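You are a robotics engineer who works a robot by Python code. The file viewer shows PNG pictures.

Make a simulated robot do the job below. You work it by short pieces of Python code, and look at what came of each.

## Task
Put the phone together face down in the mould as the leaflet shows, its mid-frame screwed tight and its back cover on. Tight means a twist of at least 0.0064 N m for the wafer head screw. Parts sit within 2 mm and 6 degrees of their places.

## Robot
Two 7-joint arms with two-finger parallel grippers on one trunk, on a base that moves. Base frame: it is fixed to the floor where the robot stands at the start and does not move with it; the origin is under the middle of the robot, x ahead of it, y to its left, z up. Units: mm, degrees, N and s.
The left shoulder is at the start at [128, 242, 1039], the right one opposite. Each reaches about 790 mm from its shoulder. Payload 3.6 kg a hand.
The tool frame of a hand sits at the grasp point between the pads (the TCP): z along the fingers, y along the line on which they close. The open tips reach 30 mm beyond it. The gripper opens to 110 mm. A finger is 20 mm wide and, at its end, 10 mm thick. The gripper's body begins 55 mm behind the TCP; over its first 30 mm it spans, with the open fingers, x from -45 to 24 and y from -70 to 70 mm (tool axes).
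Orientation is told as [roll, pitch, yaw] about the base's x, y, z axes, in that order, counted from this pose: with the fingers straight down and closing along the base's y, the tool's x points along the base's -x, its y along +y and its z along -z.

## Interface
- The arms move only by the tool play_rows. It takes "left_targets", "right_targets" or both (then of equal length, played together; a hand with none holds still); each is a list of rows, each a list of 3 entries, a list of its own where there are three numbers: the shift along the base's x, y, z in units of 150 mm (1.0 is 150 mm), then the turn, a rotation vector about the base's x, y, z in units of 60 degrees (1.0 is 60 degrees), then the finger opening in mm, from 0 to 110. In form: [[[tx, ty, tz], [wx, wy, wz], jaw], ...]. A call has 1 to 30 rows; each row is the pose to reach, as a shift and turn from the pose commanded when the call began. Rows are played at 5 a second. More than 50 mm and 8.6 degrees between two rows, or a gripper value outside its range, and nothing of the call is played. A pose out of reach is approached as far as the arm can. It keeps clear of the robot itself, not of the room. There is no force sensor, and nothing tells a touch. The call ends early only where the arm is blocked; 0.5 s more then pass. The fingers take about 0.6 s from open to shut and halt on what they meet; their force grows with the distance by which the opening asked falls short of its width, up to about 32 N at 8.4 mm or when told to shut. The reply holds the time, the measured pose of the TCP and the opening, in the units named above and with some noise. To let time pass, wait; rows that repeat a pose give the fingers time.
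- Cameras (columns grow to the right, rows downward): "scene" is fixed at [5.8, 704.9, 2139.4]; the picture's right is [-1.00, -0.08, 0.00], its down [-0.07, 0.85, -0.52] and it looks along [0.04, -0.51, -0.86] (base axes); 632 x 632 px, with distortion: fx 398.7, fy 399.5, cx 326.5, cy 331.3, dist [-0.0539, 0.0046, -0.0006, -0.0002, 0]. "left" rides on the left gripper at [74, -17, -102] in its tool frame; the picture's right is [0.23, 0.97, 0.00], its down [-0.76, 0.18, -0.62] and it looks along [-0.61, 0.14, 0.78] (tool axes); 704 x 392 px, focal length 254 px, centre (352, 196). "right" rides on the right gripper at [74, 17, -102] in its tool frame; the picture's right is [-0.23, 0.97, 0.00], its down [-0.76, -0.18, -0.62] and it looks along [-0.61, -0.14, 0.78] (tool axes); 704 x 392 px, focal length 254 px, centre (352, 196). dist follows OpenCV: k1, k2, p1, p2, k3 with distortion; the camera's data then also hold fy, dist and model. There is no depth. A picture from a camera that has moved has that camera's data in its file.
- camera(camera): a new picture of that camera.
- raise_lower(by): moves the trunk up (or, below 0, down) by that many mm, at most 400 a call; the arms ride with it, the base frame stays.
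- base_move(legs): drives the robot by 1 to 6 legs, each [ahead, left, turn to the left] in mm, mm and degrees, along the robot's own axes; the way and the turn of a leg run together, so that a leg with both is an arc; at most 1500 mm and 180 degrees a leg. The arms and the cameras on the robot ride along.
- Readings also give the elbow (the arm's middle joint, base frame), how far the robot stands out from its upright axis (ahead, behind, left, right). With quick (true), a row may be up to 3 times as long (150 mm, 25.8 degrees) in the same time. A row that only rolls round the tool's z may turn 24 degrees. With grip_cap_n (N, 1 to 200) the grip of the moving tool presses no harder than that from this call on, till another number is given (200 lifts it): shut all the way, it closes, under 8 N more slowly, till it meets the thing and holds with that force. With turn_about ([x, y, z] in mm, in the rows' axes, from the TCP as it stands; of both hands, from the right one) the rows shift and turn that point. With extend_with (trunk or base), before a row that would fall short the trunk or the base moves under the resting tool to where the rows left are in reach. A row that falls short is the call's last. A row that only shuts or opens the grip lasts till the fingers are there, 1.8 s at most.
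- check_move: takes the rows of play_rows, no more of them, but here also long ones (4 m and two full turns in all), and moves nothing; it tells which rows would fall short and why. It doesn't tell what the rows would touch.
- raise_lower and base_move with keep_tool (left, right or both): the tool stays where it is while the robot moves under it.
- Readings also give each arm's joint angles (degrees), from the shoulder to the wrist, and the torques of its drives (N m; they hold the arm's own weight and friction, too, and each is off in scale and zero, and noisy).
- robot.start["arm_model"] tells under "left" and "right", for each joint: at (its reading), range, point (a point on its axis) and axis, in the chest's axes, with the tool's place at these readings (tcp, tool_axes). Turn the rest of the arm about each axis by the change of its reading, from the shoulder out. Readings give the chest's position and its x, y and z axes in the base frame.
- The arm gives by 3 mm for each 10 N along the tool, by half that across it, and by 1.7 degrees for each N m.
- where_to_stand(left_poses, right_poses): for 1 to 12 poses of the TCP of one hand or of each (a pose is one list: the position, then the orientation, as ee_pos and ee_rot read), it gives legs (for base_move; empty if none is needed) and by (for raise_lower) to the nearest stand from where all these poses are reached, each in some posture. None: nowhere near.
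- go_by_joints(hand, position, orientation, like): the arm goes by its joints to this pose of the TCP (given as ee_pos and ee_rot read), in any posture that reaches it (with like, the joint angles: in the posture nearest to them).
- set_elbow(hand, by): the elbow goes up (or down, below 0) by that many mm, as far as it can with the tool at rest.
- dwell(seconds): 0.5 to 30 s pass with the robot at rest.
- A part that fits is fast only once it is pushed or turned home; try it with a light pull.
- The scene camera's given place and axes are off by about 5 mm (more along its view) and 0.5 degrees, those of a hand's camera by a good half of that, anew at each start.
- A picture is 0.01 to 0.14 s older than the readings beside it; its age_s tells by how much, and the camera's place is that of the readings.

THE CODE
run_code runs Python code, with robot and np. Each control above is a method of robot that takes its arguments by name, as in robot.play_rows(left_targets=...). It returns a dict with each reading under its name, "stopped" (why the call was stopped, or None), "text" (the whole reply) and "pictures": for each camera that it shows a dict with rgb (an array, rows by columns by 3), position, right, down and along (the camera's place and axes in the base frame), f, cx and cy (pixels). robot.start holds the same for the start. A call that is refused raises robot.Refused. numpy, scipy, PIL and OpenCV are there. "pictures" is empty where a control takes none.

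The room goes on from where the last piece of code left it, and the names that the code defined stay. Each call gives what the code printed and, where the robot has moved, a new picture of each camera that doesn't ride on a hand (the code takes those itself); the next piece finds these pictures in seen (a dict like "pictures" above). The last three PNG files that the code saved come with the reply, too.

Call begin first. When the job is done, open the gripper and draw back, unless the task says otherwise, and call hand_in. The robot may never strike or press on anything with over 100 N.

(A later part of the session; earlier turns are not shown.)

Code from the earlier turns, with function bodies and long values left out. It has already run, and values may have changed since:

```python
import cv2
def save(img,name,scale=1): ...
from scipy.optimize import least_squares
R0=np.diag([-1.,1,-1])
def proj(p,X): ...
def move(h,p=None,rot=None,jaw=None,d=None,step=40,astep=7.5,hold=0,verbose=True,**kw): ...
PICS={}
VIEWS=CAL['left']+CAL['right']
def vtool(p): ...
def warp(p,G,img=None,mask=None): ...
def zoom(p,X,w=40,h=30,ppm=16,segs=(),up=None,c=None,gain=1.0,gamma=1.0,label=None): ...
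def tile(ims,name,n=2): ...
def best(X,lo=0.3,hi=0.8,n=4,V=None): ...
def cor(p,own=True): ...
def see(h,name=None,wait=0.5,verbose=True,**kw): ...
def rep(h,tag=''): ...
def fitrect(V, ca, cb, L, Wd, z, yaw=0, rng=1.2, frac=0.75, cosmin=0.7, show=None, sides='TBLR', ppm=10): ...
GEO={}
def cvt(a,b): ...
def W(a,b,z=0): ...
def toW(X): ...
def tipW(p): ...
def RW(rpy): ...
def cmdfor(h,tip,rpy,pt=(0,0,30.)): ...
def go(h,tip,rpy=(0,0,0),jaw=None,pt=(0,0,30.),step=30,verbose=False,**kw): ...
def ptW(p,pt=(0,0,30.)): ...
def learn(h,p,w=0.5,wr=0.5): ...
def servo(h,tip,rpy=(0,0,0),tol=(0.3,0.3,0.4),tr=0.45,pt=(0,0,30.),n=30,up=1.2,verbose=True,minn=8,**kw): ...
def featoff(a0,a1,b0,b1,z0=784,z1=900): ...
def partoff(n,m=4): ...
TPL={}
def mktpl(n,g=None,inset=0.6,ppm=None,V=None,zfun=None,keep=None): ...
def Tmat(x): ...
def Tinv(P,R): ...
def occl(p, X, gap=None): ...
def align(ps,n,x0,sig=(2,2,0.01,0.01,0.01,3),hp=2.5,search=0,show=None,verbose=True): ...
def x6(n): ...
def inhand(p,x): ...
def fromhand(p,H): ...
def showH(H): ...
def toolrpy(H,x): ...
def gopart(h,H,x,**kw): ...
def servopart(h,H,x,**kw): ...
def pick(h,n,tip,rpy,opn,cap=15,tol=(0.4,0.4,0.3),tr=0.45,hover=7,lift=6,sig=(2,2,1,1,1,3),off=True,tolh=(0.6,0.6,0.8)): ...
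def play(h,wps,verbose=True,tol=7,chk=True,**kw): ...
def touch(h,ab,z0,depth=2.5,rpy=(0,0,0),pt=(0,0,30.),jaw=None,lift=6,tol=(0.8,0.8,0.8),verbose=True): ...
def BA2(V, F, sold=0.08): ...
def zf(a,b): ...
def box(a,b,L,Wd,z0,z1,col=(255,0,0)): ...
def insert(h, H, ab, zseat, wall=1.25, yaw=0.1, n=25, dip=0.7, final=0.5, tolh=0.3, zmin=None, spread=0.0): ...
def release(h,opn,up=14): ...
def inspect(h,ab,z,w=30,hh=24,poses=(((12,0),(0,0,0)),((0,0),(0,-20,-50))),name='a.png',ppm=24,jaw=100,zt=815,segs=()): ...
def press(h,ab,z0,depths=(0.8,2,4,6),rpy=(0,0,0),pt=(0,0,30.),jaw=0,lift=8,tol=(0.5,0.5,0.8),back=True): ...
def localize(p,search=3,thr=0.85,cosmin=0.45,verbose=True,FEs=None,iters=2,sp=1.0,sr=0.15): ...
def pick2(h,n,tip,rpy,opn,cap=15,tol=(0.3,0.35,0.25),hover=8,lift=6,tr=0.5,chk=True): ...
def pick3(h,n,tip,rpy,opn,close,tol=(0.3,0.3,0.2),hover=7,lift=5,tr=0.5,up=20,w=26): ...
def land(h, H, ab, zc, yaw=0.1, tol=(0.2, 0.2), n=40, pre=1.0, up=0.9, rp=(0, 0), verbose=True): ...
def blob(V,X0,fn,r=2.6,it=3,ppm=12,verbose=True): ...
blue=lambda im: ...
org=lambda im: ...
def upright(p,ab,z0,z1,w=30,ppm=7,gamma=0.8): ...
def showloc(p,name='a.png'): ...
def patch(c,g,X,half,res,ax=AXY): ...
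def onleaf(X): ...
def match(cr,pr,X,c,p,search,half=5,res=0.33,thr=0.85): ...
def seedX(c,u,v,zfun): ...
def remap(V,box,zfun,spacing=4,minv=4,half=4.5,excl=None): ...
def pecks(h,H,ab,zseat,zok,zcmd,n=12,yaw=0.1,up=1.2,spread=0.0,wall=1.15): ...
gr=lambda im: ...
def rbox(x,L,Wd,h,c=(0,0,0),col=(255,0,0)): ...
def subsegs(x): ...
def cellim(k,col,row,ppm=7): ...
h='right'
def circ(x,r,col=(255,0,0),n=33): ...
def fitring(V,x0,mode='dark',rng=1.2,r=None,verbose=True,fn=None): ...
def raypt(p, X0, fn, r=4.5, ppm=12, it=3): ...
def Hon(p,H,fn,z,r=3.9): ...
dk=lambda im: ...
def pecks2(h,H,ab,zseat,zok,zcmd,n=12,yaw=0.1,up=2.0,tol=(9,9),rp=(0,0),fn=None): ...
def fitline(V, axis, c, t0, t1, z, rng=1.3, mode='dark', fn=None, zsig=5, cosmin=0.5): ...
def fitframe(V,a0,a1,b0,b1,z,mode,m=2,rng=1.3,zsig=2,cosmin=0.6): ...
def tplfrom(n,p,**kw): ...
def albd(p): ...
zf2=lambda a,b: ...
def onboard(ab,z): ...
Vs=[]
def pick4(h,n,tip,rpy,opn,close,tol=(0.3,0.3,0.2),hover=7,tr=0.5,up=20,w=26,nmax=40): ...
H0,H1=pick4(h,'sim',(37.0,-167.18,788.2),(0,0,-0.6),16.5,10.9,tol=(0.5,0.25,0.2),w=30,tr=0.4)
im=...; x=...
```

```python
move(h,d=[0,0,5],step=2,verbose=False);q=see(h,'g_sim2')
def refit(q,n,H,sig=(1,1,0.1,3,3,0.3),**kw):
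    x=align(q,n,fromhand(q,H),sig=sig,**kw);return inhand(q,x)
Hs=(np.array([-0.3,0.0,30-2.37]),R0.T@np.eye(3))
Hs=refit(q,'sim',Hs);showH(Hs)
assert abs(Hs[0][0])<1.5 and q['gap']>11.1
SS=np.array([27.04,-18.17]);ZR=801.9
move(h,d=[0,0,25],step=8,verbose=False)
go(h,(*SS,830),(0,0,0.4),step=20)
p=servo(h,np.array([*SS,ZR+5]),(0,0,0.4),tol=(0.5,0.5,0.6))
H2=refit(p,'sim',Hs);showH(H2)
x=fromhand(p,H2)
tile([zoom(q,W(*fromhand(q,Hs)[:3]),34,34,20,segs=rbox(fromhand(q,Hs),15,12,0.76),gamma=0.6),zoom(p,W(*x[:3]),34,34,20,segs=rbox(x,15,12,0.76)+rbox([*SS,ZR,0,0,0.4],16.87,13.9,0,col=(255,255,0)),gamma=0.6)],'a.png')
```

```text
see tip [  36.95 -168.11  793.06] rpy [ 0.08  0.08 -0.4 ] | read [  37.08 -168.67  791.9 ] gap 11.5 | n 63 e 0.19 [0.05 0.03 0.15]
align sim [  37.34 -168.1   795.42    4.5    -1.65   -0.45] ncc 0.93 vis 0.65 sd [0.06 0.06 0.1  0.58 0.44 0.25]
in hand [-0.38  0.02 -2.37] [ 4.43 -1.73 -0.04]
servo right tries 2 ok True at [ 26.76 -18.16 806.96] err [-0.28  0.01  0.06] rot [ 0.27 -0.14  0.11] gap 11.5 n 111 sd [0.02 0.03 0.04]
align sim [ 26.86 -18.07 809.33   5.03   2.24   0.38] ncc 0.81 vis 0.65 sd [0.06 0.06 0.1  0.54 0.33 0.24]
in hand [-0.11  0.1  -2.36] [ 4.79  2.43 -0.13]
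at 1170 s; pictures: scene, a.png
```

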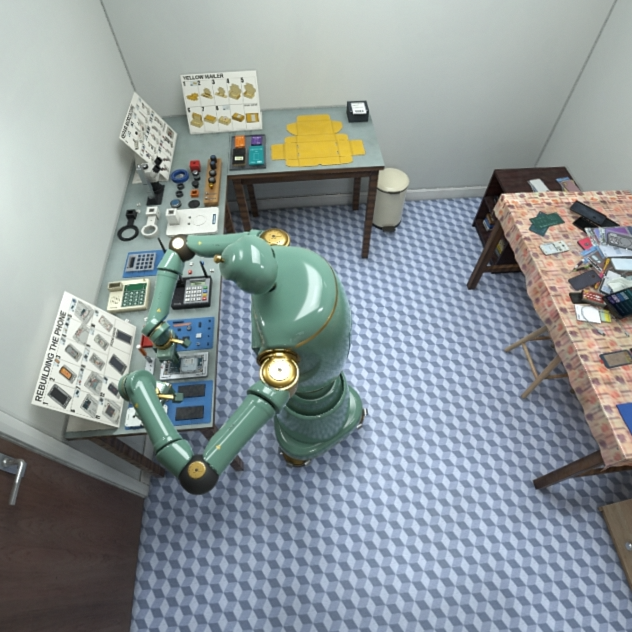

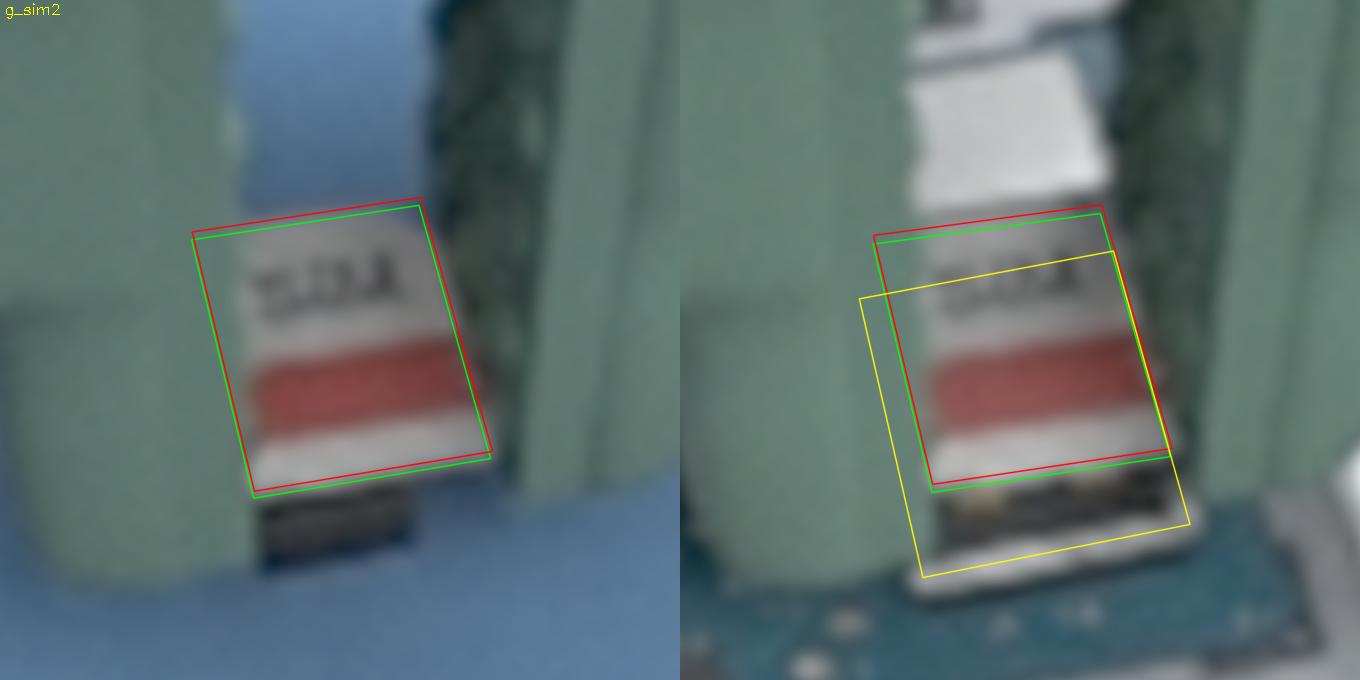

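```python
Hs=(np.array([-0.27,0.03,30-2.37]),R0.T@np.eye(3))
p,x=land(h,Hs,SS,ZR+2.37,yaw=0.4,tol=(0.13,0.15),pre=1.0)
H2=refit(p,'sim',Hs);showH(H2);x=fromhand(p,H2)
save(zoom(p,W(*x[:3]),34,34,24,segs=rbox(x,15,12,0.76)+rbox([*SS,ZR,0,0,0.4],16.87,13.9,0,col=(255,255,0)),gamma=0.6),'a.png')
```

```text
landed after 5 off [ 0.04 -0.1 ] dz 0.23 rpy [ 0.22 -0.22  0.54] sd of tries [0.49 0.45 0.04]
align sim [ 27.22 -18.09 804.49   3.08  -3.61   0.37] ncc 0.83 vis 0.65 sd [0.06 0.06 0.1  0.59 0.41 0.24]
in hand [-0.42  0.22 -2.36] [ 2.86 -3.38 -0.16]
at 1179 s; pictures: scene, a.png
```

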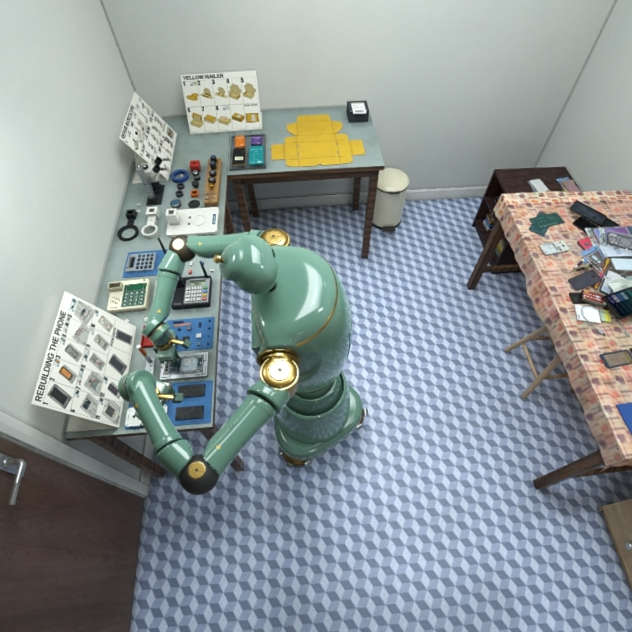

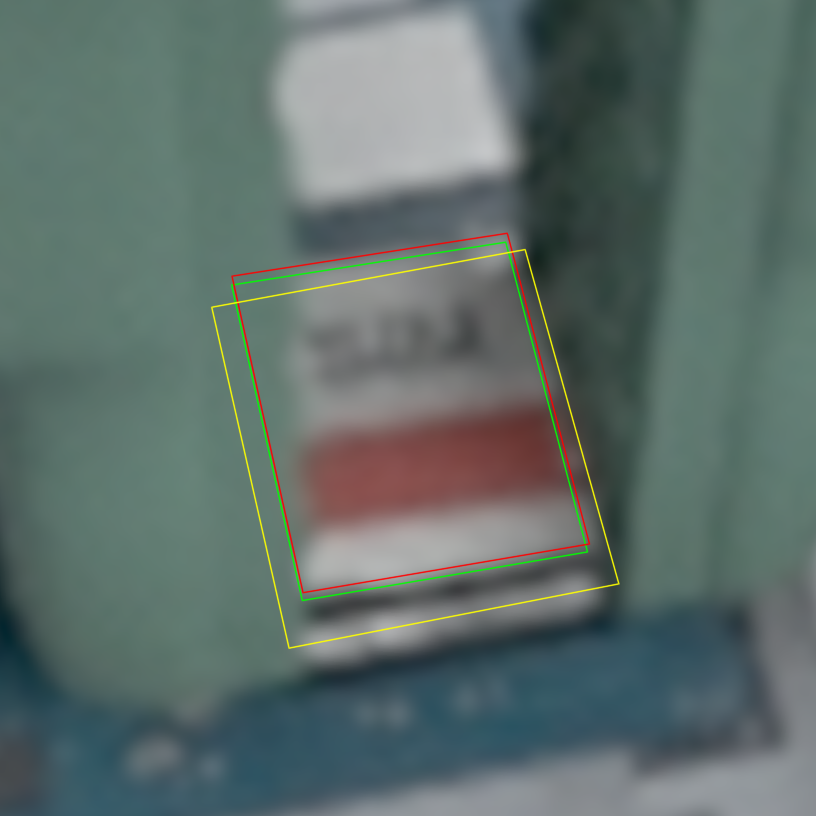

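```python
p=release(h,14.0,up=12)
Vi=inspect(h,SS,801.9,w=30,hh=26,poses=(((12,0),(0,0,0)),((5,0),(0,-25,-40)),((5,0),(0,-25,25))),segs=rbox([*SS,ZR,0,0,0.4],16.87,13.9,0,col=(255,255,0)),ppm=20)
x=align(Vi,'sim',[*SS,801.9,0,0,0.4],sig=(2,2,1,4,4,5));print(x-[*SS,ZR,0,0,0])
```

```text
align sim [ 27.28 -18.22 801.72   1.07   0.49   0.99] ncc 0.92 vis 1.00 sd [0.02 0.02 0.03 0.19 0.14 0.14]
[ 0.24 -0.05 -0.18  1.07  0.49  0.99]
at 1187 s; pictures: scene, a.png
```

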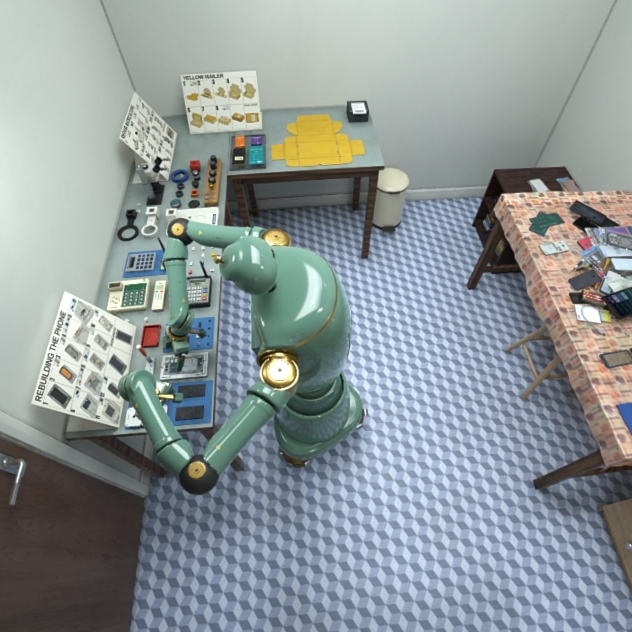

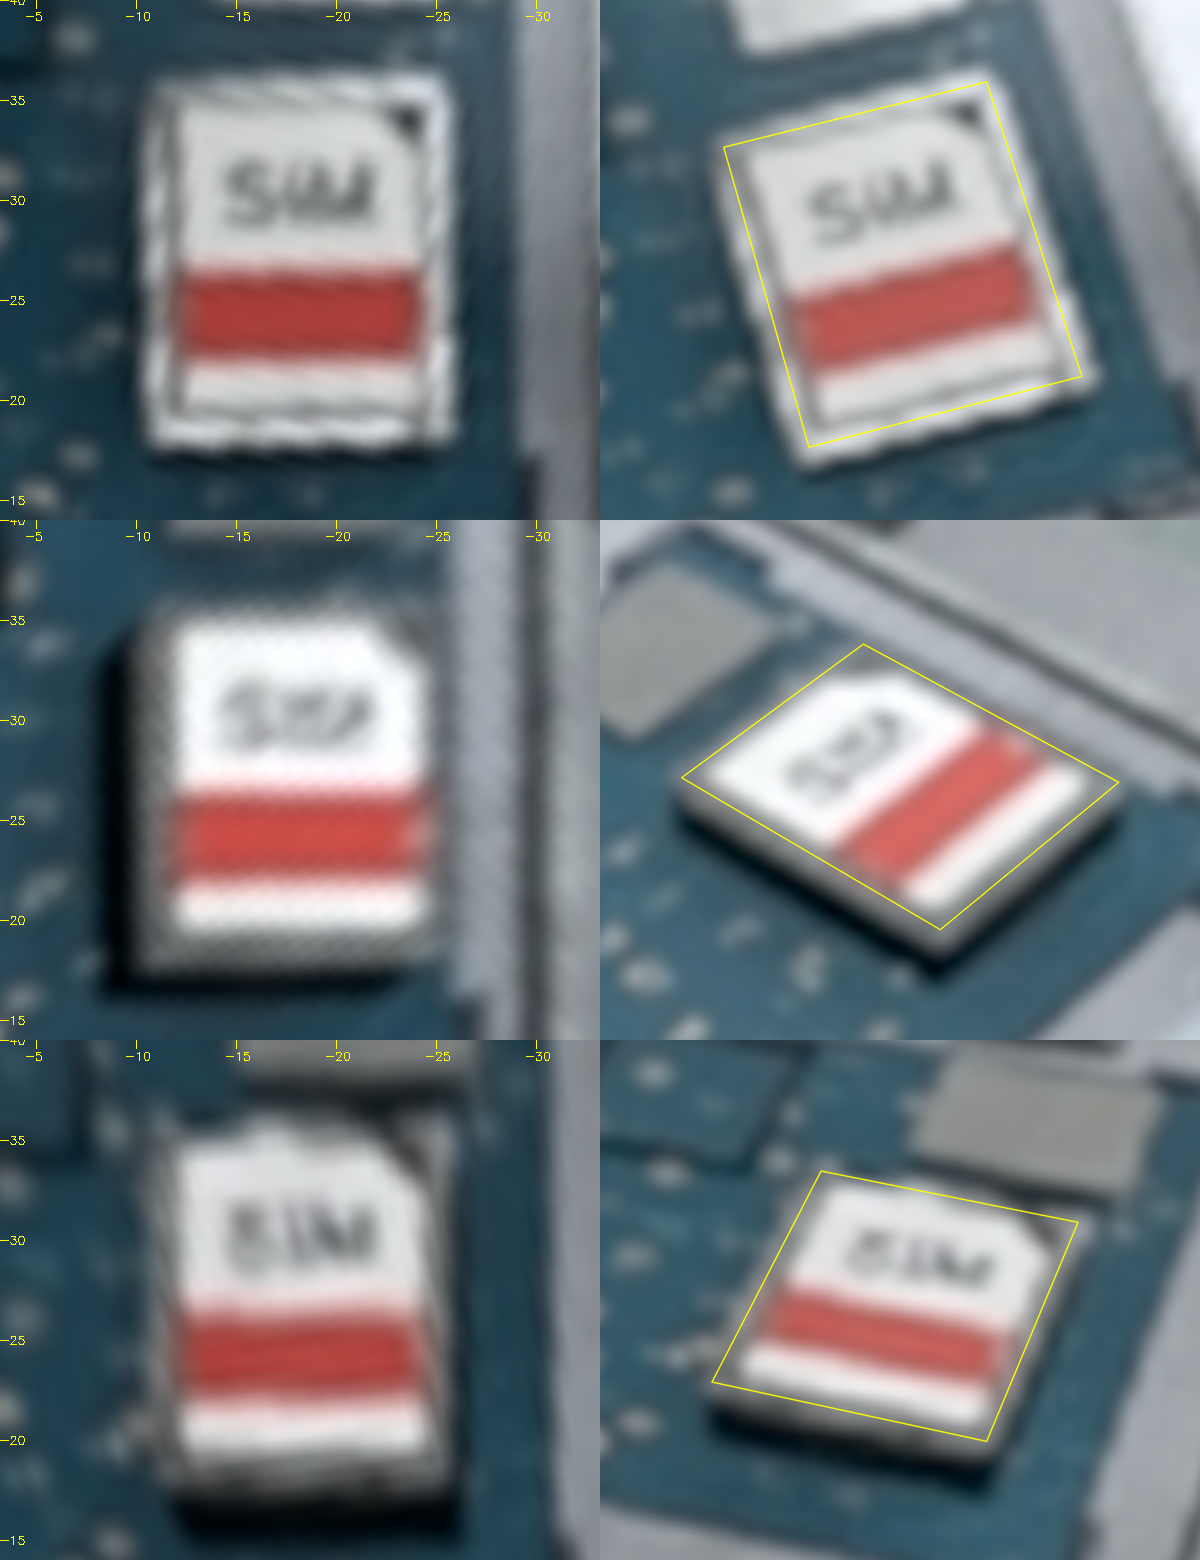

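```python
featoff(17,37,-27,-9,799.5,805)
go(h,(*SS,825),(0,-20,0),jaw=100);go(h,(*SS,820),(20,-20,0),jaw=0,pt=(10,-10,30))
w=press(h,SS+[-1.5,-2.0],801.7-0.8,depths=(0.8,2,3.2),rpy=(20,-20,0),pt=(10,-10,30),tol=(0.6,0.6,0.8))
go(h,(*SS,835),(0,0,0),jaw=0)
mktpl('shield',ppm=8,inset=-0.6)
go(h,(-44.94,-128.74,835),(0,0,0),jaw=23)
H0,H1=pick4(h,'shield',(-44.94,-128.74,789.3),(0,0,0.15),22.5,16.5,tol=(0.5,0.3,0.2),w=36,tr=0.4)
for k in '01':
    q=PICS['g_shield'+k];x,im=align(q,'shield',x6('shield'),sig=(2,2,0.3,2,2,3),show=24);Hs=inhand(q,x);showH(Hs)
save(im,'b.png')
```

```text
press 0.8 [ 24.65 -19.87] z-FL 4.18 rpy [ 20.22 -20.08   0.12]
  press 2.0 [ 25.08 -19.81] z-FL 3.31 rpy [ 20.24 -20.11   0.12]
  press 3.2 [ 25.13 -19.81] z-FL 3.07 rpy [ 20.23 -20.1    0.11]
  eased [ 25.   -20.25] z-FL 3.77
servo right tries 5 ok True at [ -44.89 -128.85  789.12] err [ 0.05 -0.11 -0.18] rot [ 0.13 -0.01  0.04] gap 23.3 n 30 sd [0.08 0.06 0.09]
see tip [ -44.97 -128.59  789.11] rpy [0.12 0.   0.2 ] | read [ -45.22 -128.95  789.4 ] gap 17.1 | n 30 e 0.38 [0.09 0.06 0.09]
in hand [ 0.05  0.12 -2.13] [-0.13  0.03 -0.02]
in hand [-0.02 -0.15 -2.14] [-0.12 -0.   -0.02]
align shield [ -45.53 -128.76  792.11   -0.71   -1.71    0.48] ncc 0.88 vis 1.00 sd [0.07 0.02 0.13 0.29 0.26 0.12]
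in hand [ 0.63  0.1  -2.99] [-0.84 -1.68  0.29]
align shield [ -43.63 -128.58  791.76   -8.27   -5.84    1.93] ncc 0.75 vis 0.78 sd [0.09 0.04 0.16 0.37 0.31 0.17]
in hand [-1.33  0.   -2.65] [-8.4  -5.84  1.75]
at 1211 s; pictures: scene, a.png, b.png
```

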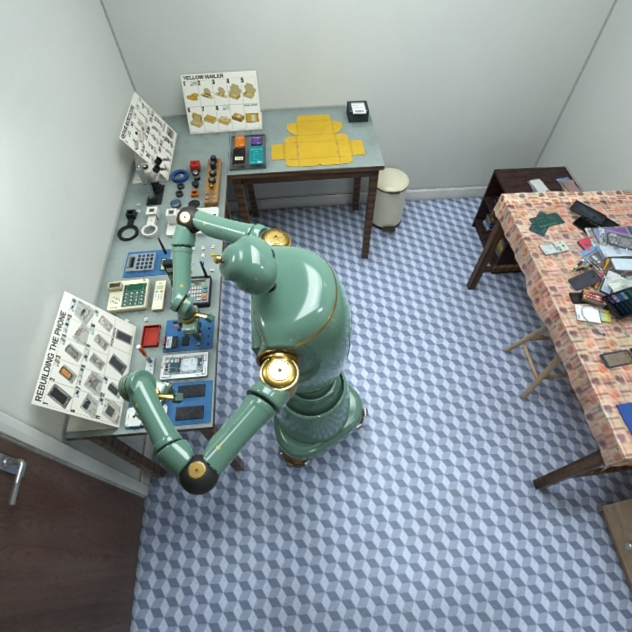

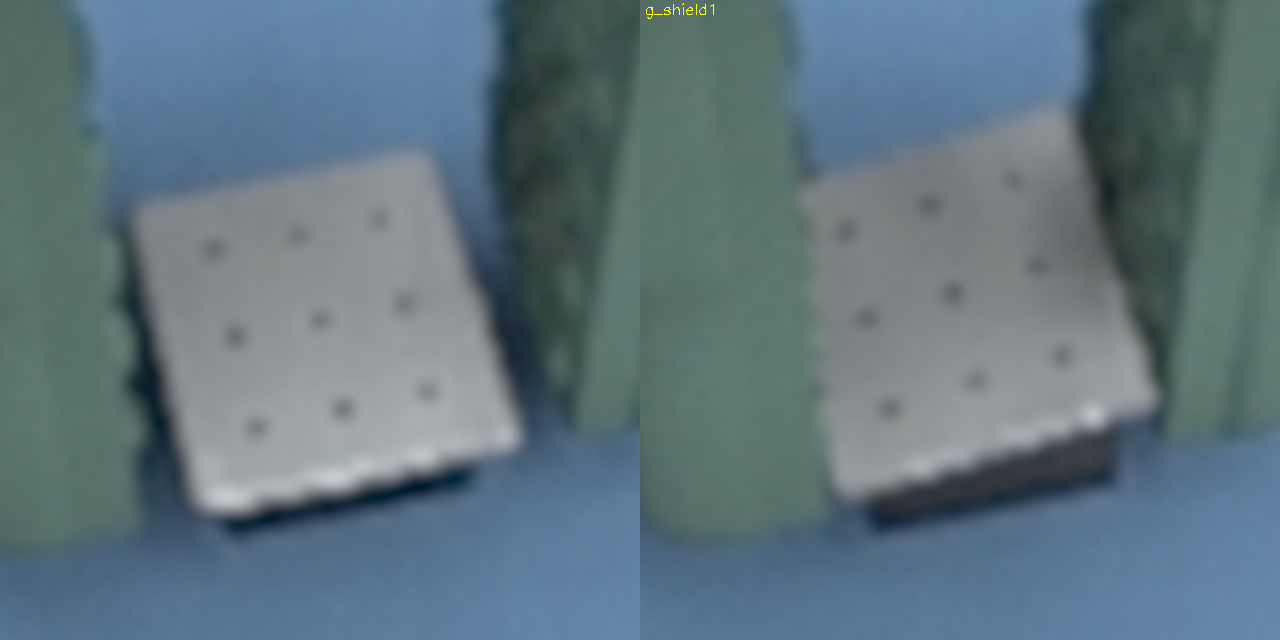

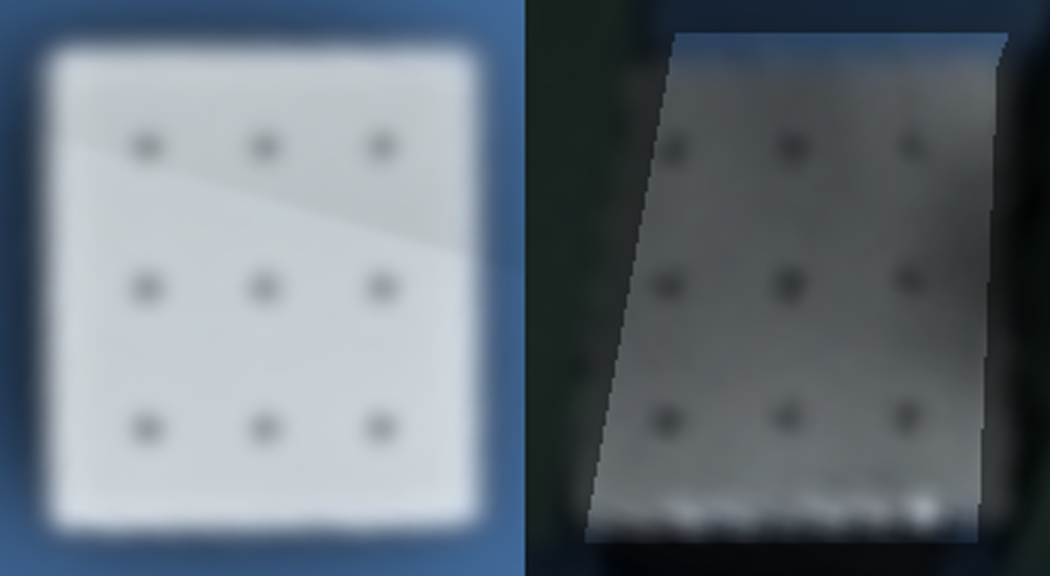

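```python
move(h,jaw=22.5,hold=1,verbose=False);q0=see(h)
def dots(p,x0,sig=(2,2,1,15,15,5),show=False):
    x=np.array(x0,float);c=cor(p)
    for it in range(3):
        P,R=Tmat(x);ob=[]
        for d in DOTS:
            s_=np.arange(-1.8,1.81,0.1);G=P+(d[0]+s_[:,None,None])*R[:,0]+(d[1]+s_[None,:,None])*R[:,1]
            if occl(p,G[8:-8:5,8:-8:5]).any(): continue
            g=warp(p,G)[0].mean(-1).astype(np.float32);g=cv2.GaussianBlur(g,(0,0),3.5)-cv2.GaussianBlur(g,(0,0),8)
            g=g[5:-5,5:-5];G=G[5:-5,5:-5];w=np.clip(0.5*g.min()-g,0,None)
            ob.append((d,proj(c,(G*w[...,None]).sum((0,1))/w.sum())))
        D=np.array([[*o[0],0] for o in ob]);UV=np.array([o[1] for o in ob])
        def res(y): P,R=Tmat(y);return np.r_[(proj(c,P+D@R.T)-UV).ravel()/0.1,(y-x0)/np.array(sig)]
        o=least_squares(res,x,loss='soft_l1');x=o.x
    print('dots',len(ob),x,'rms px %.2f'%(0.1*np.sqrt((o.fun[:-6]**2).mean())),np.sqrt(np.diag(np.linalg.inv(o.jac.T@o.jac))));return x
Vd=best(W(-44.94,-128.74,791.25),0.6,1,10)
DP=np.array([blob(Vd,W(-44.94+i*5.85,-128.74+j*4.9,791.25),lambda im:-im.mean(-1),r=1.8,verbose=False) for i in(-1,0,1) for j in(-1,0,1)])
print(DP,DP.mean(0))
DOTS=[(i*(DP[6:,0]-DP[:3,0]).mean()/2,j*(DP[2::3,1]-DP[::3,1]).mean()/2) for i in(-1,0,1) for j in(-1,0,1)];print(DOTS[-1])
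xs=np.r_[DP.mean(0),0,0,0.17]
dots(PICS['g_shield0'],xs);dots(PICS['g_shield1'],xs+[1,0,1,-8,0,0]);x=dots(q0,xs+[0.5,0,0,0,0,0],sig=(2,2,0.05,1,1,5))
save(zoom(q0,W(*x[:3]),36,36,18,segs=rbox(x,20,18,1.5),gamma=0.6),'a.png')
```

```text
see tip [ -45.12 -128.39  789.09] rpy [0.12 0.04 0.2 ] | read [ -45.38 -128.72  789.4 ] gap 22.5 | n 28 e 0.42 [0.09 0.06 0.09]
[[ -50.77 -133.7   791.21]
 [ -50.78 -128.85  791.24]
 [ -50.79 -123.96  791.24]
 [ -44.94 -133.71  791.24]
 [ -44.94 -128.83  791.27]
 [ -44.96 -123.94  791.27]
 [ -39.07 -133.69  791.26]
 [ -39.05 -128.83  791.18]
 [ -39.09 -123.92  791.28]] [ -44.93 -128.83  791.24]
(np.float64(5.85414727043479), np.float64(4.881498150027549))
dots 9 [ -44.76 -129.04  791.     -0.11    0.03   -0.11] rms px 0.07 [0.39 0.09 0.68 0.86 0.78 0.31]
dots 9 [ -45.06 -128.3   794.6   -11.9     0.4    -0.19] rms px 0.06 [0.41 0.1  0.7  0.76 0.71 0.27]
dots 9 [ -44.59 -128.99  791.25    0.44    0.06    0.37] rms px 0.07 [0.04 0.03 0.05 0.67 0.44 0.32]
at 1212 s; pictures: scene, a.png
```

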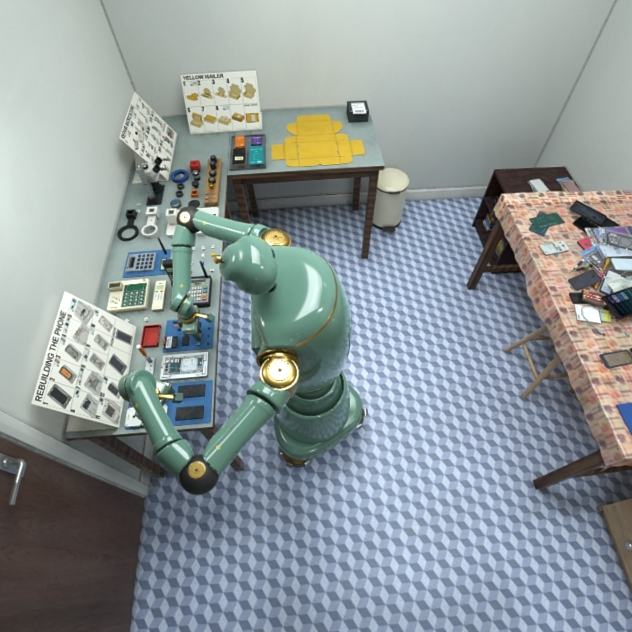

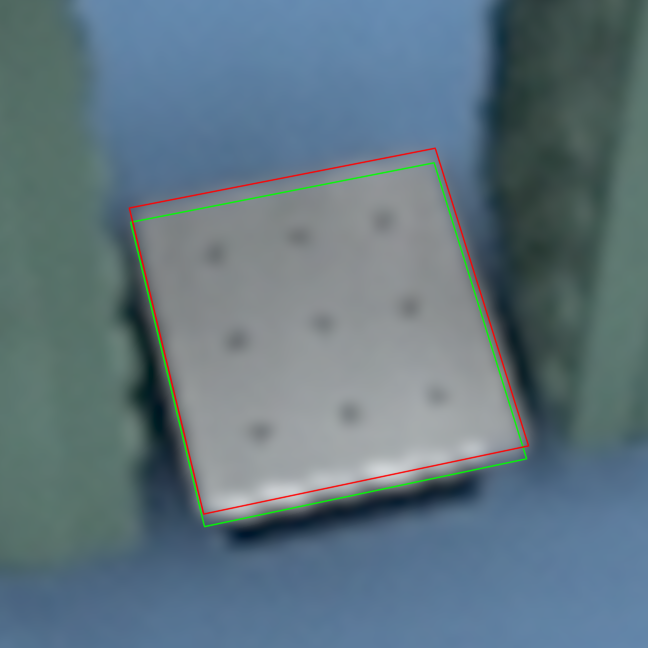

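```python
xs=x.copy();xs[3:5]=0
p=servo(h,np.array([-44.6,-128.95,789.3]),(0,0,0.25),tol=(0.5,0.25,0.2),tr=0.4)
xs=dots(p,xs,sig=(2,2,0.02,0.1,0.1,5))
move(h,jaw=0,grip_cap_n=3,hold=3,verbose=False)
q=see(h,'g_shield1');x=dots(q,xs);Hs=inhand(q,x);showH(Hs)
save(zoom(q,W(*x[:3]),36,36,18,segs=rbox(x,20,18,1.5),gamma=0.6),'a.png')
```

```text
servo right tries 9 ok True at [ -44.82 -128.72  789.11] err [-0.22  0.23 -0.19] rot [ 0.1   0.09 -0.08] gap 22.5 n 31 sd [0.07 0.07 0.1 ]
dots 9 [ -44.57 -129.01  791.25   -0.01    0.01   -0.14] rms px 0.08 [0.03 0.02 0.02 0.1  0.1  0.23]
see tip [ -44.49 -128.45  789.61] rpy [0.12 0.18 0.17] | read [ -45.34 -129.1   789.9 ] gap 17.6 | n 32 e 0.32 [0.06 0.07 0.09]
dots 9 [ -44.62 -128.41  792.67   -5.93    0.17    0.11] rms px 0.06 [0.41 0.1  0.72 0.84 0.75 0.32]
in hand [ 0.13  0.04 -3.06] [-6.06 -0.01 -0.07]
at 1225 s; pictures: scene, a.png
```

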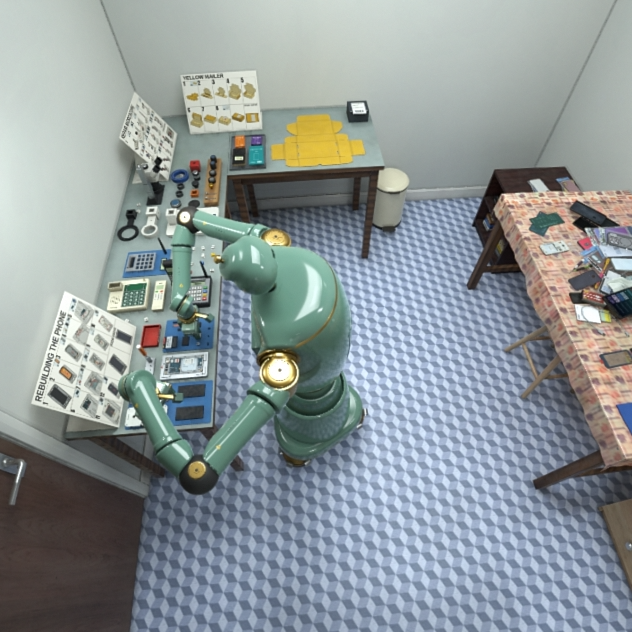

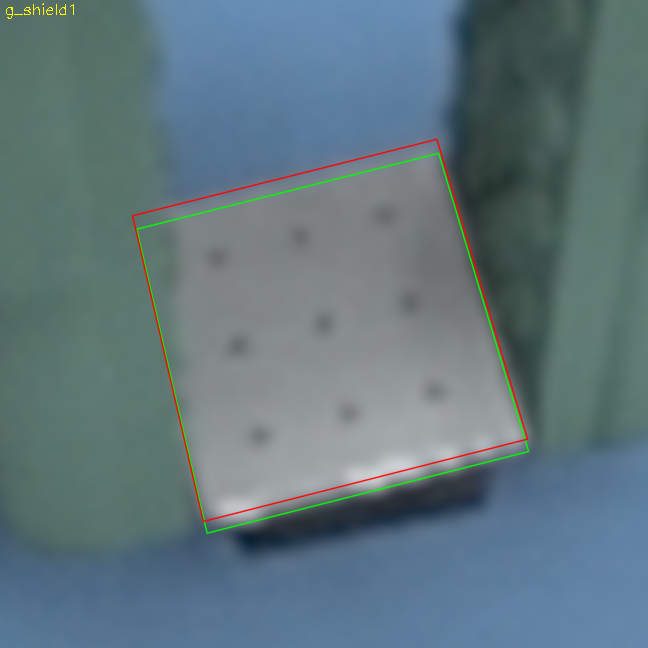

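```python
move(h,d=[0,0,5],step=2,verbose=False);q=see(h,'g_shield2');x=dots(q,fromhand(q,Hs),sig=(0.25,1,1,15,15,5));Hs=inhand(q,x);showH(Hs)
assert q['gap']>17 and x[2]>795
move(h,d=[0,0,25],step=8,verbose=False)
SD=np.array([38.66,17.77])
go(h,(*SD,830),(0,0,0.4),step=20)
p=servo(h,np.array([*SD,803.5]),(0,0,0.4),tol=(0.5,0.5,0.6))
x=dots(p,fromhand(p,Hs),sig=(0.25,1,1,15,15,5));Hs=inhand(p,x);showH(Hs)
Hl=(Hs[0].copy(),R0.T@np.eye(3))
p,x=land(h,Hl,SD+[0,-0.05],799.2+30-Hs[0][2],yaw=0.4,tol=(0.13,0.15),pre=1.0)
print(tipW(p),p['gap'])
x=dots(p,fromhand(p,Hs),sig=(0.25,1,1,15,15,5));showH(inhand(p,x))
save(zoom(p,W(*x[:3]),40,40,22,segs=rbox(x,20,18,1.5)+rbox([*SD,798.9,0,0,0.4],21.3,19.25,0,col=(255,255,0)),gamma=0.6),'a.png')
```

```text
see tip [ -44.77 -129.55  794.14] rpy [0.12 0.17 0.15] | read [ -45.15 -129.75  793.2 ] gap 17.6 | n 33 e 0.31 [0.08 0.06 0.09]
dots 9 [ -44.92 -129.51  797.23   -5.95    0.19    0.05] rms px 0.06 [0.21 0.05 0.37 0.86 0.63 0.31]
in hand [ 0.16  0.05 -3.1 ] [-6.07  0.02 -0.1 ]
servo right tries 2 ok True at [ 38.28  17.33 803.36] err [-0.38 -0.44 -0.14] rot [ 0.09  0.07 -0.27] gap 17.6 n 94 sd [0.02 0.03 0.04]
dots 9 [ 38.02  17.38 806.62  -5.97   0.42  -0.17] rms px 0.05 [0.22 0.06 0.38 0.8  0.6  0.29]
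in hand [ 0.26  0.06 -3.26] [-6.07  0.37 -0.29]
landed after 1 off [ 0.08 -0.15] dz 0.21 rpy [ 0.14 -0.04  0.15] sd of tries [0. 0. 0.]
(array([ 39.01,  17.52, 799.41]), array([ 0.14, -0.04,  0.15])) 17.6
dots 9 [ 38.68  17.58 802.77  -5.78   0.54  -0.05] rms px 0.05 [0.21 0.05 0.37 0.79 0.59 0.29]
in hand [ 0.33  0.07 -3.36] [-5.93  0.58 -0.2 ]
at 1235 s; pictures: scene, a.png
```

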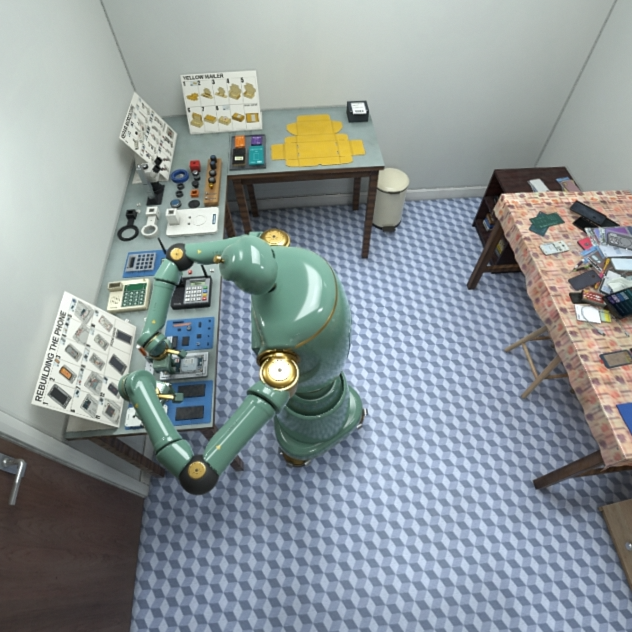

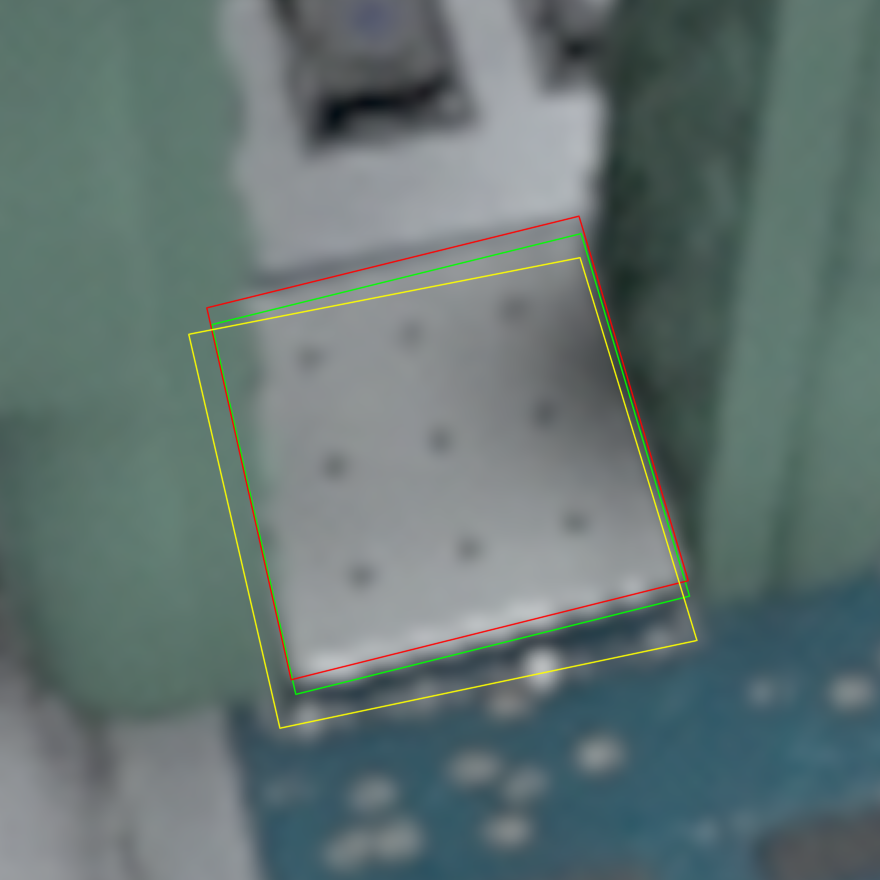

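```python
p,x=land(h,Hl,SD+[0,0.18],799.3+30-Hs[0][2],yaw=0.5,tol=(0.15,0.13),pre=1.0)
x=dots(p,fromhand(p,Hs),sig=(0.25,1,1,15,15,5))
p=release(h,20.7,up=12)
Vi=inspect(h,SD,799.5,w=34,hh=30,poses=(((12,0),(0,0,0)),((5,0),(0,-25,-40)),((5,0),(0,-25,25))),segs=rbox([*SD,798.9,0,0,0.4],21.3,19.25,0,col=(255,255,0)),ppm=18)
for q in Vi: dots(q,[*SD,799.6,0,0,0.4],sig=(2,2,0.3,15,15,5))
print(blob(Vi,W(*SD,799.6),lambda im:-im.mean(-1),r=1.8))
```

```text
landed after 22 off [-0.05  0.07] dz 0.18 rpy [0.13 0.1  0.65] sd of tries [0.41 0.4  0.04]
dots 9 [ 38.57  18.03 802.81  -5.62   0.45   0.52] rms px 0.05 [0.21 0.05 0.36 0.81 0.59 0.28]
dots 9 [ 38.66  18.13 799.57  -0.72  -0.4    0.34] rms px 0.05 [0.12 0.04 0.29 1.11 0.78 0.29]
dots 9 [ 38.78  18.16 799.54   0.13  -1.07   0.31] rms px 0.10 [0.2  0.24 0.28 0.59 0.55 0.34]
dots 9 [ 38.8   18.1  799.6    0.41  -0.42   0.39] rms px 0.11 [0.3  0.1  0.28 0.71 0.54 0.31]
[ 38.71  18.18 799.68] res 0.08 3
[ 38.71  18.18 799.68]
at 1277 s; pictures: scene, a.png
```

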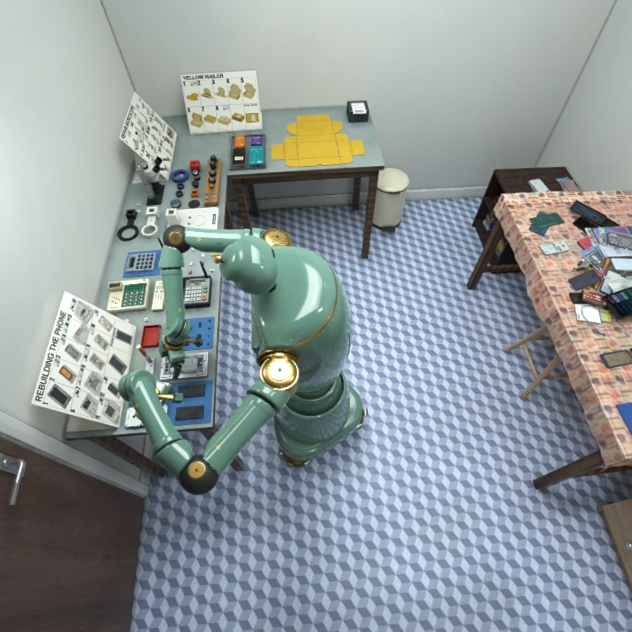

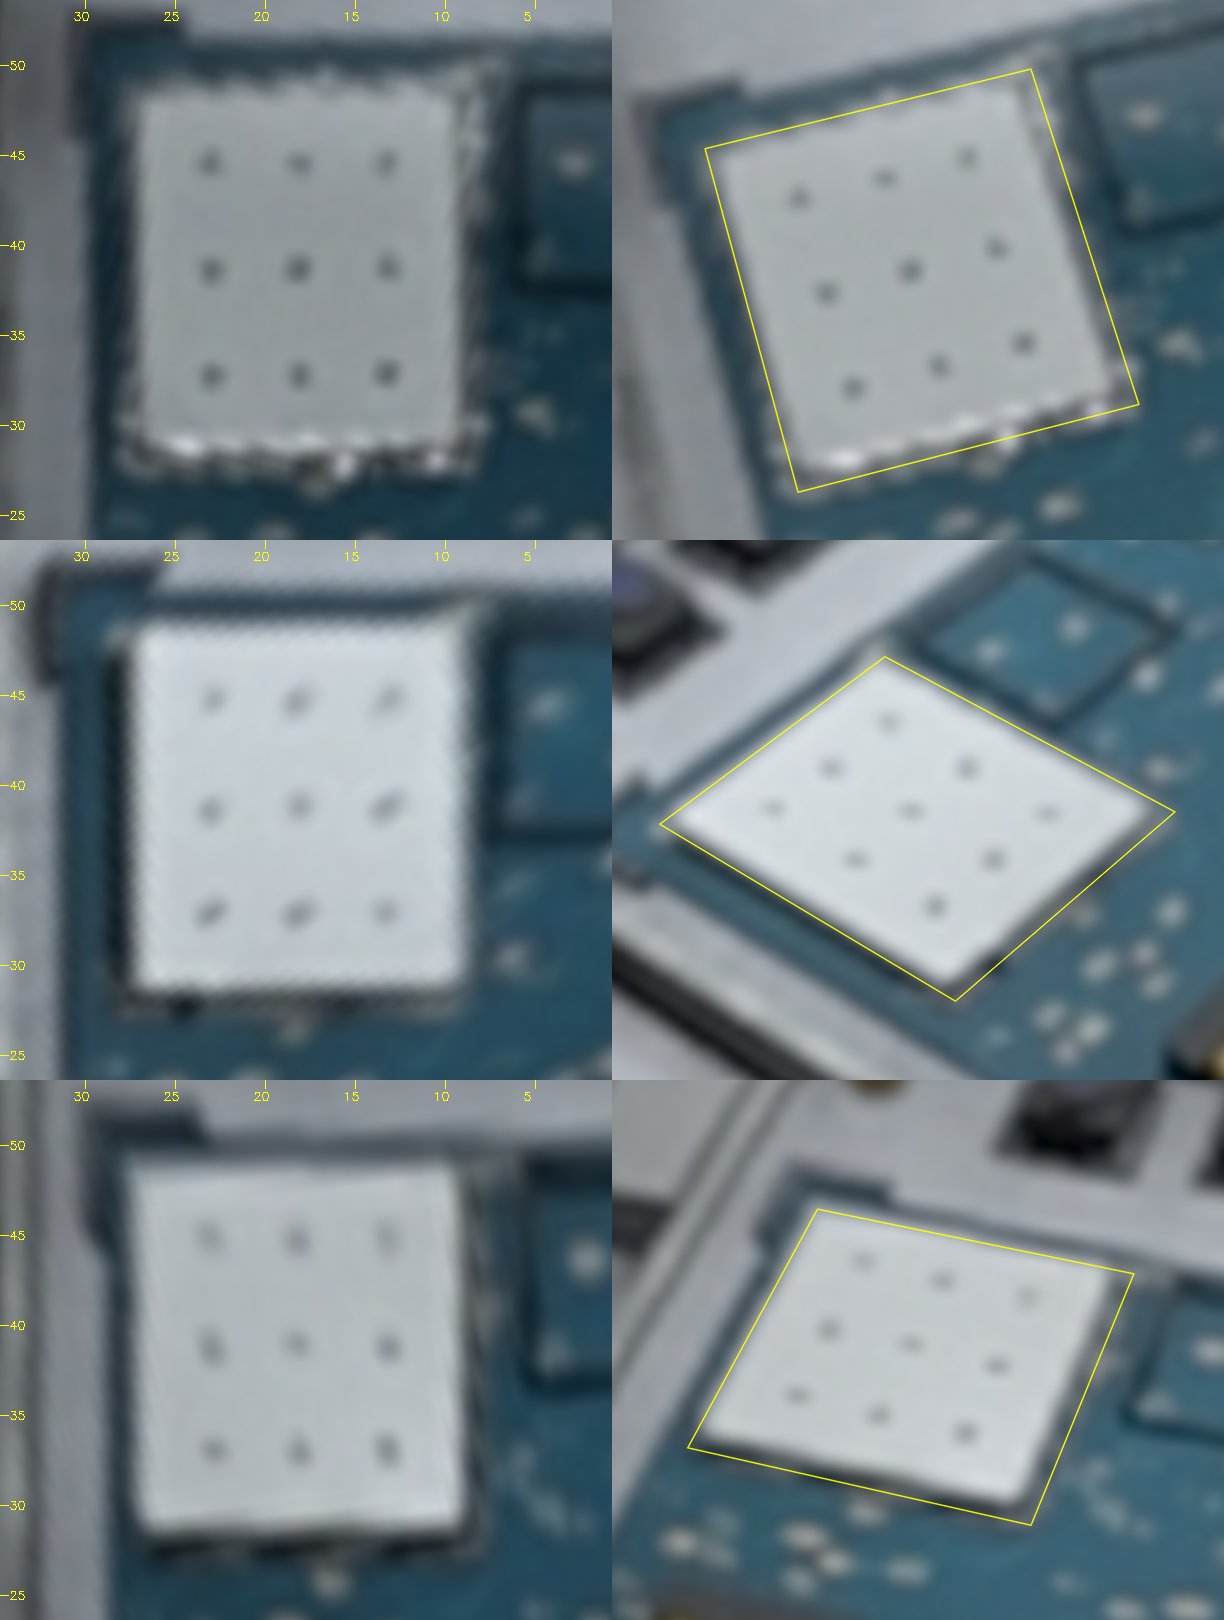

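```python
featoff(27,50,7,29,797,805)
go(h,(*SD,822),(0,0,0),jaw=100);go(h,(*SD,820),(0,0,0),jaw=0,grip_cap_n=15)
w=press(h,SD+[0,0.3],799.6,depths=(0.8,2,3.5))
go(h,(*SD,835),(0,0,0),jaw=0)
Vd=best(W(-44.8,-89.86,793.5),0.55,1,12)
print(blob(Vd,W(-44.8,-89.86,794),blue,r=3))
print(fitring(Vd,[-44.8,-89.86,793.7,3.8],mode='edge',rng=0.8))
for z in(793,793.3,793.6): print(z,fitrect(VIEWS,-44.8,-89.86,10,10,z,cosmin=0.8))
Vs=best(W(-44.8,-89.86,793.5),0.3,0.75,4)+best(W(-44.8,-89.86,793.5),0.85,1,2)
tile([zoom(p,W(-44.8,-89.86,792),20,20,24,segs=rbox([-44.8,-89.86,793.3,0,0,0],10,10,3.6),gamma=0.8) for p in Vs],'a.png',3)
```

```text
press 0.8 [38.66 17.76] z-FL 2.71 rpy [-0.13  0.34 -0.03]
  press 2.0 [38.69 17.84] z-FL 2.63 rpy [-0.11  0.37  0.  ]
  press 3.5 [38.7  17.83] z-FL 2.58 rpy [-0.1   0.37 -0.  ]
  eased [38.47 17.86] z-FL 2.87
[-45.4  -90.29 799.13] res 0.7 12
[-45.4  -90.29 799.13]
ring [-44.92 -89.87 794.03   3.88] z-FL -3.12 n 432 med 0.16 [0.01 0.02 0.02 0.01]
[-44.92 -89.87 794.03   3.88]
793 (array([-44.81, -89.85,  10.  ,  10.06,  -0.22]), np.float64(0.055498084587053194))
793.3 (array([-44.84, -89.84,   9.99,  10.06,  -0.33]), np.float64(0.050035938004851614))
793.6 (array([-44.87, -89.84,   9.96,  10.06,  -0.41]), np.float64(0.05215149248379908))
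at 1289 s; pictures: scene, a.png
```

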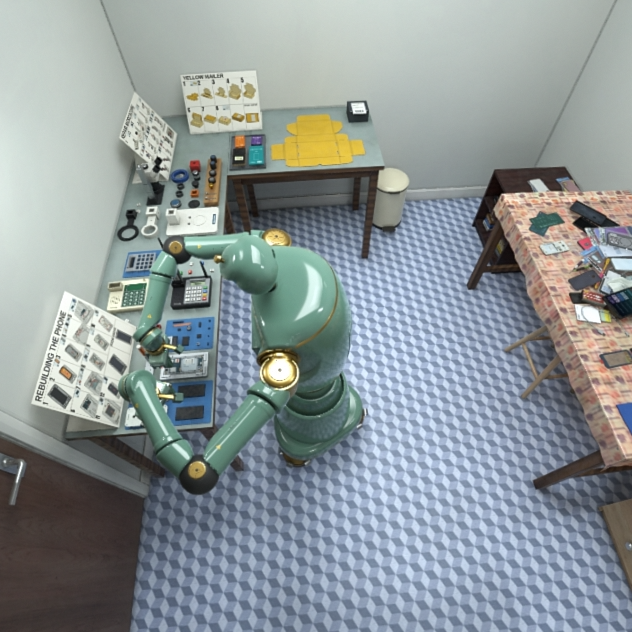

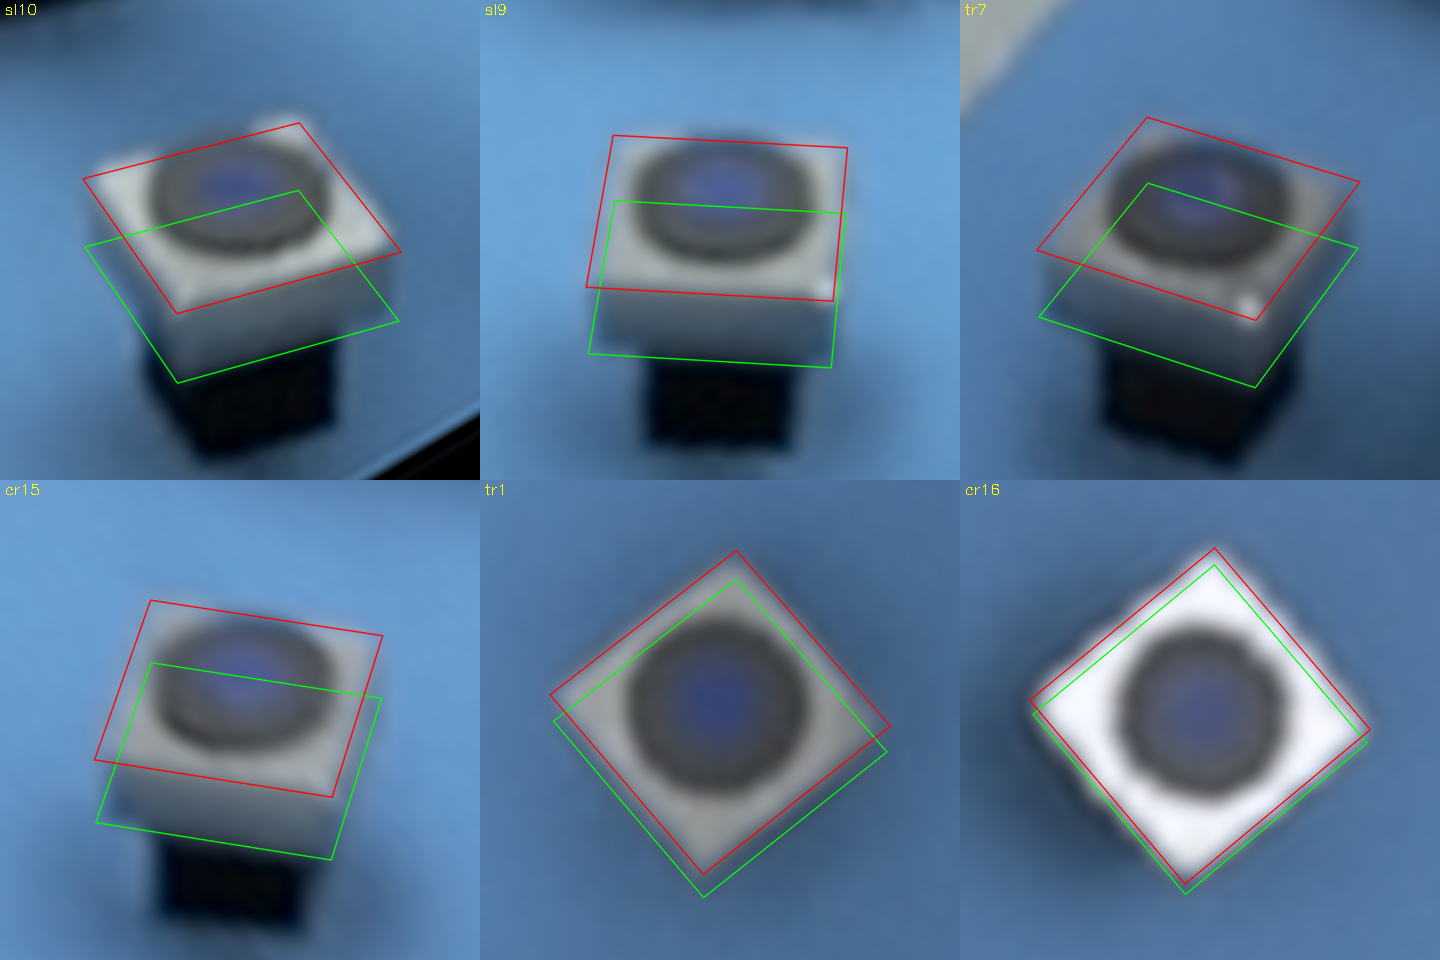

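```python
GEO['rcam']=np.array([-44.9,-89.86,10,10,0,793.6])
go(h,(-44.9,-89.4,840),(0,0,-90),jaw=15,grip_cap_n=200)
H0,H1=pick4(h,'rcam',(-44.9,-89.36,791.2),(0,0,-90),14.5,8.6,tol=(0.25,0.35,0.2),w=24,tr=0.4)
lens=lambda im:im[...,2]-im[...,1]
HL=inhand(PICS['g_rcam0'],[-44.9,-89.86,794.5,0,0,0]);showH(HL)
for k in '01': print(Hon(PICS['g_rcam'+k],HL,lens,HL[0][2],r=3)-[0,0,30])
```

```text
servo right tries 3 ok True at [-44.8  -89.24 791.32] err [0.1  0.12 0.12] rot [-0.05 -0.18  0.2 ] gap 14.6 n 67 sd [0.05 0.04 0.07]
see tip [-44.94 -88.97 791.35] rpy [  0.13  -0.08 -89.79] | read [-45.85 -90.2  791.8 ] gap 9.5 | n 68 e 0.19 [0.04 0.04 0.07]
in hand [-0.62 -0.09 -2.28] [ 0.08  0.17 89.8 ]
in hand [-0.9   0.04 -2.24] [ 0.08  0.13 89.79]
in hand [-0.62 -0.09 -3.18] [ 0.08  0.17 89.8 ]
[-5.74 -0.   -3.18]
[-3.3   0.15 -3.18]
at 1300 s; pictures: scene, a.png
```

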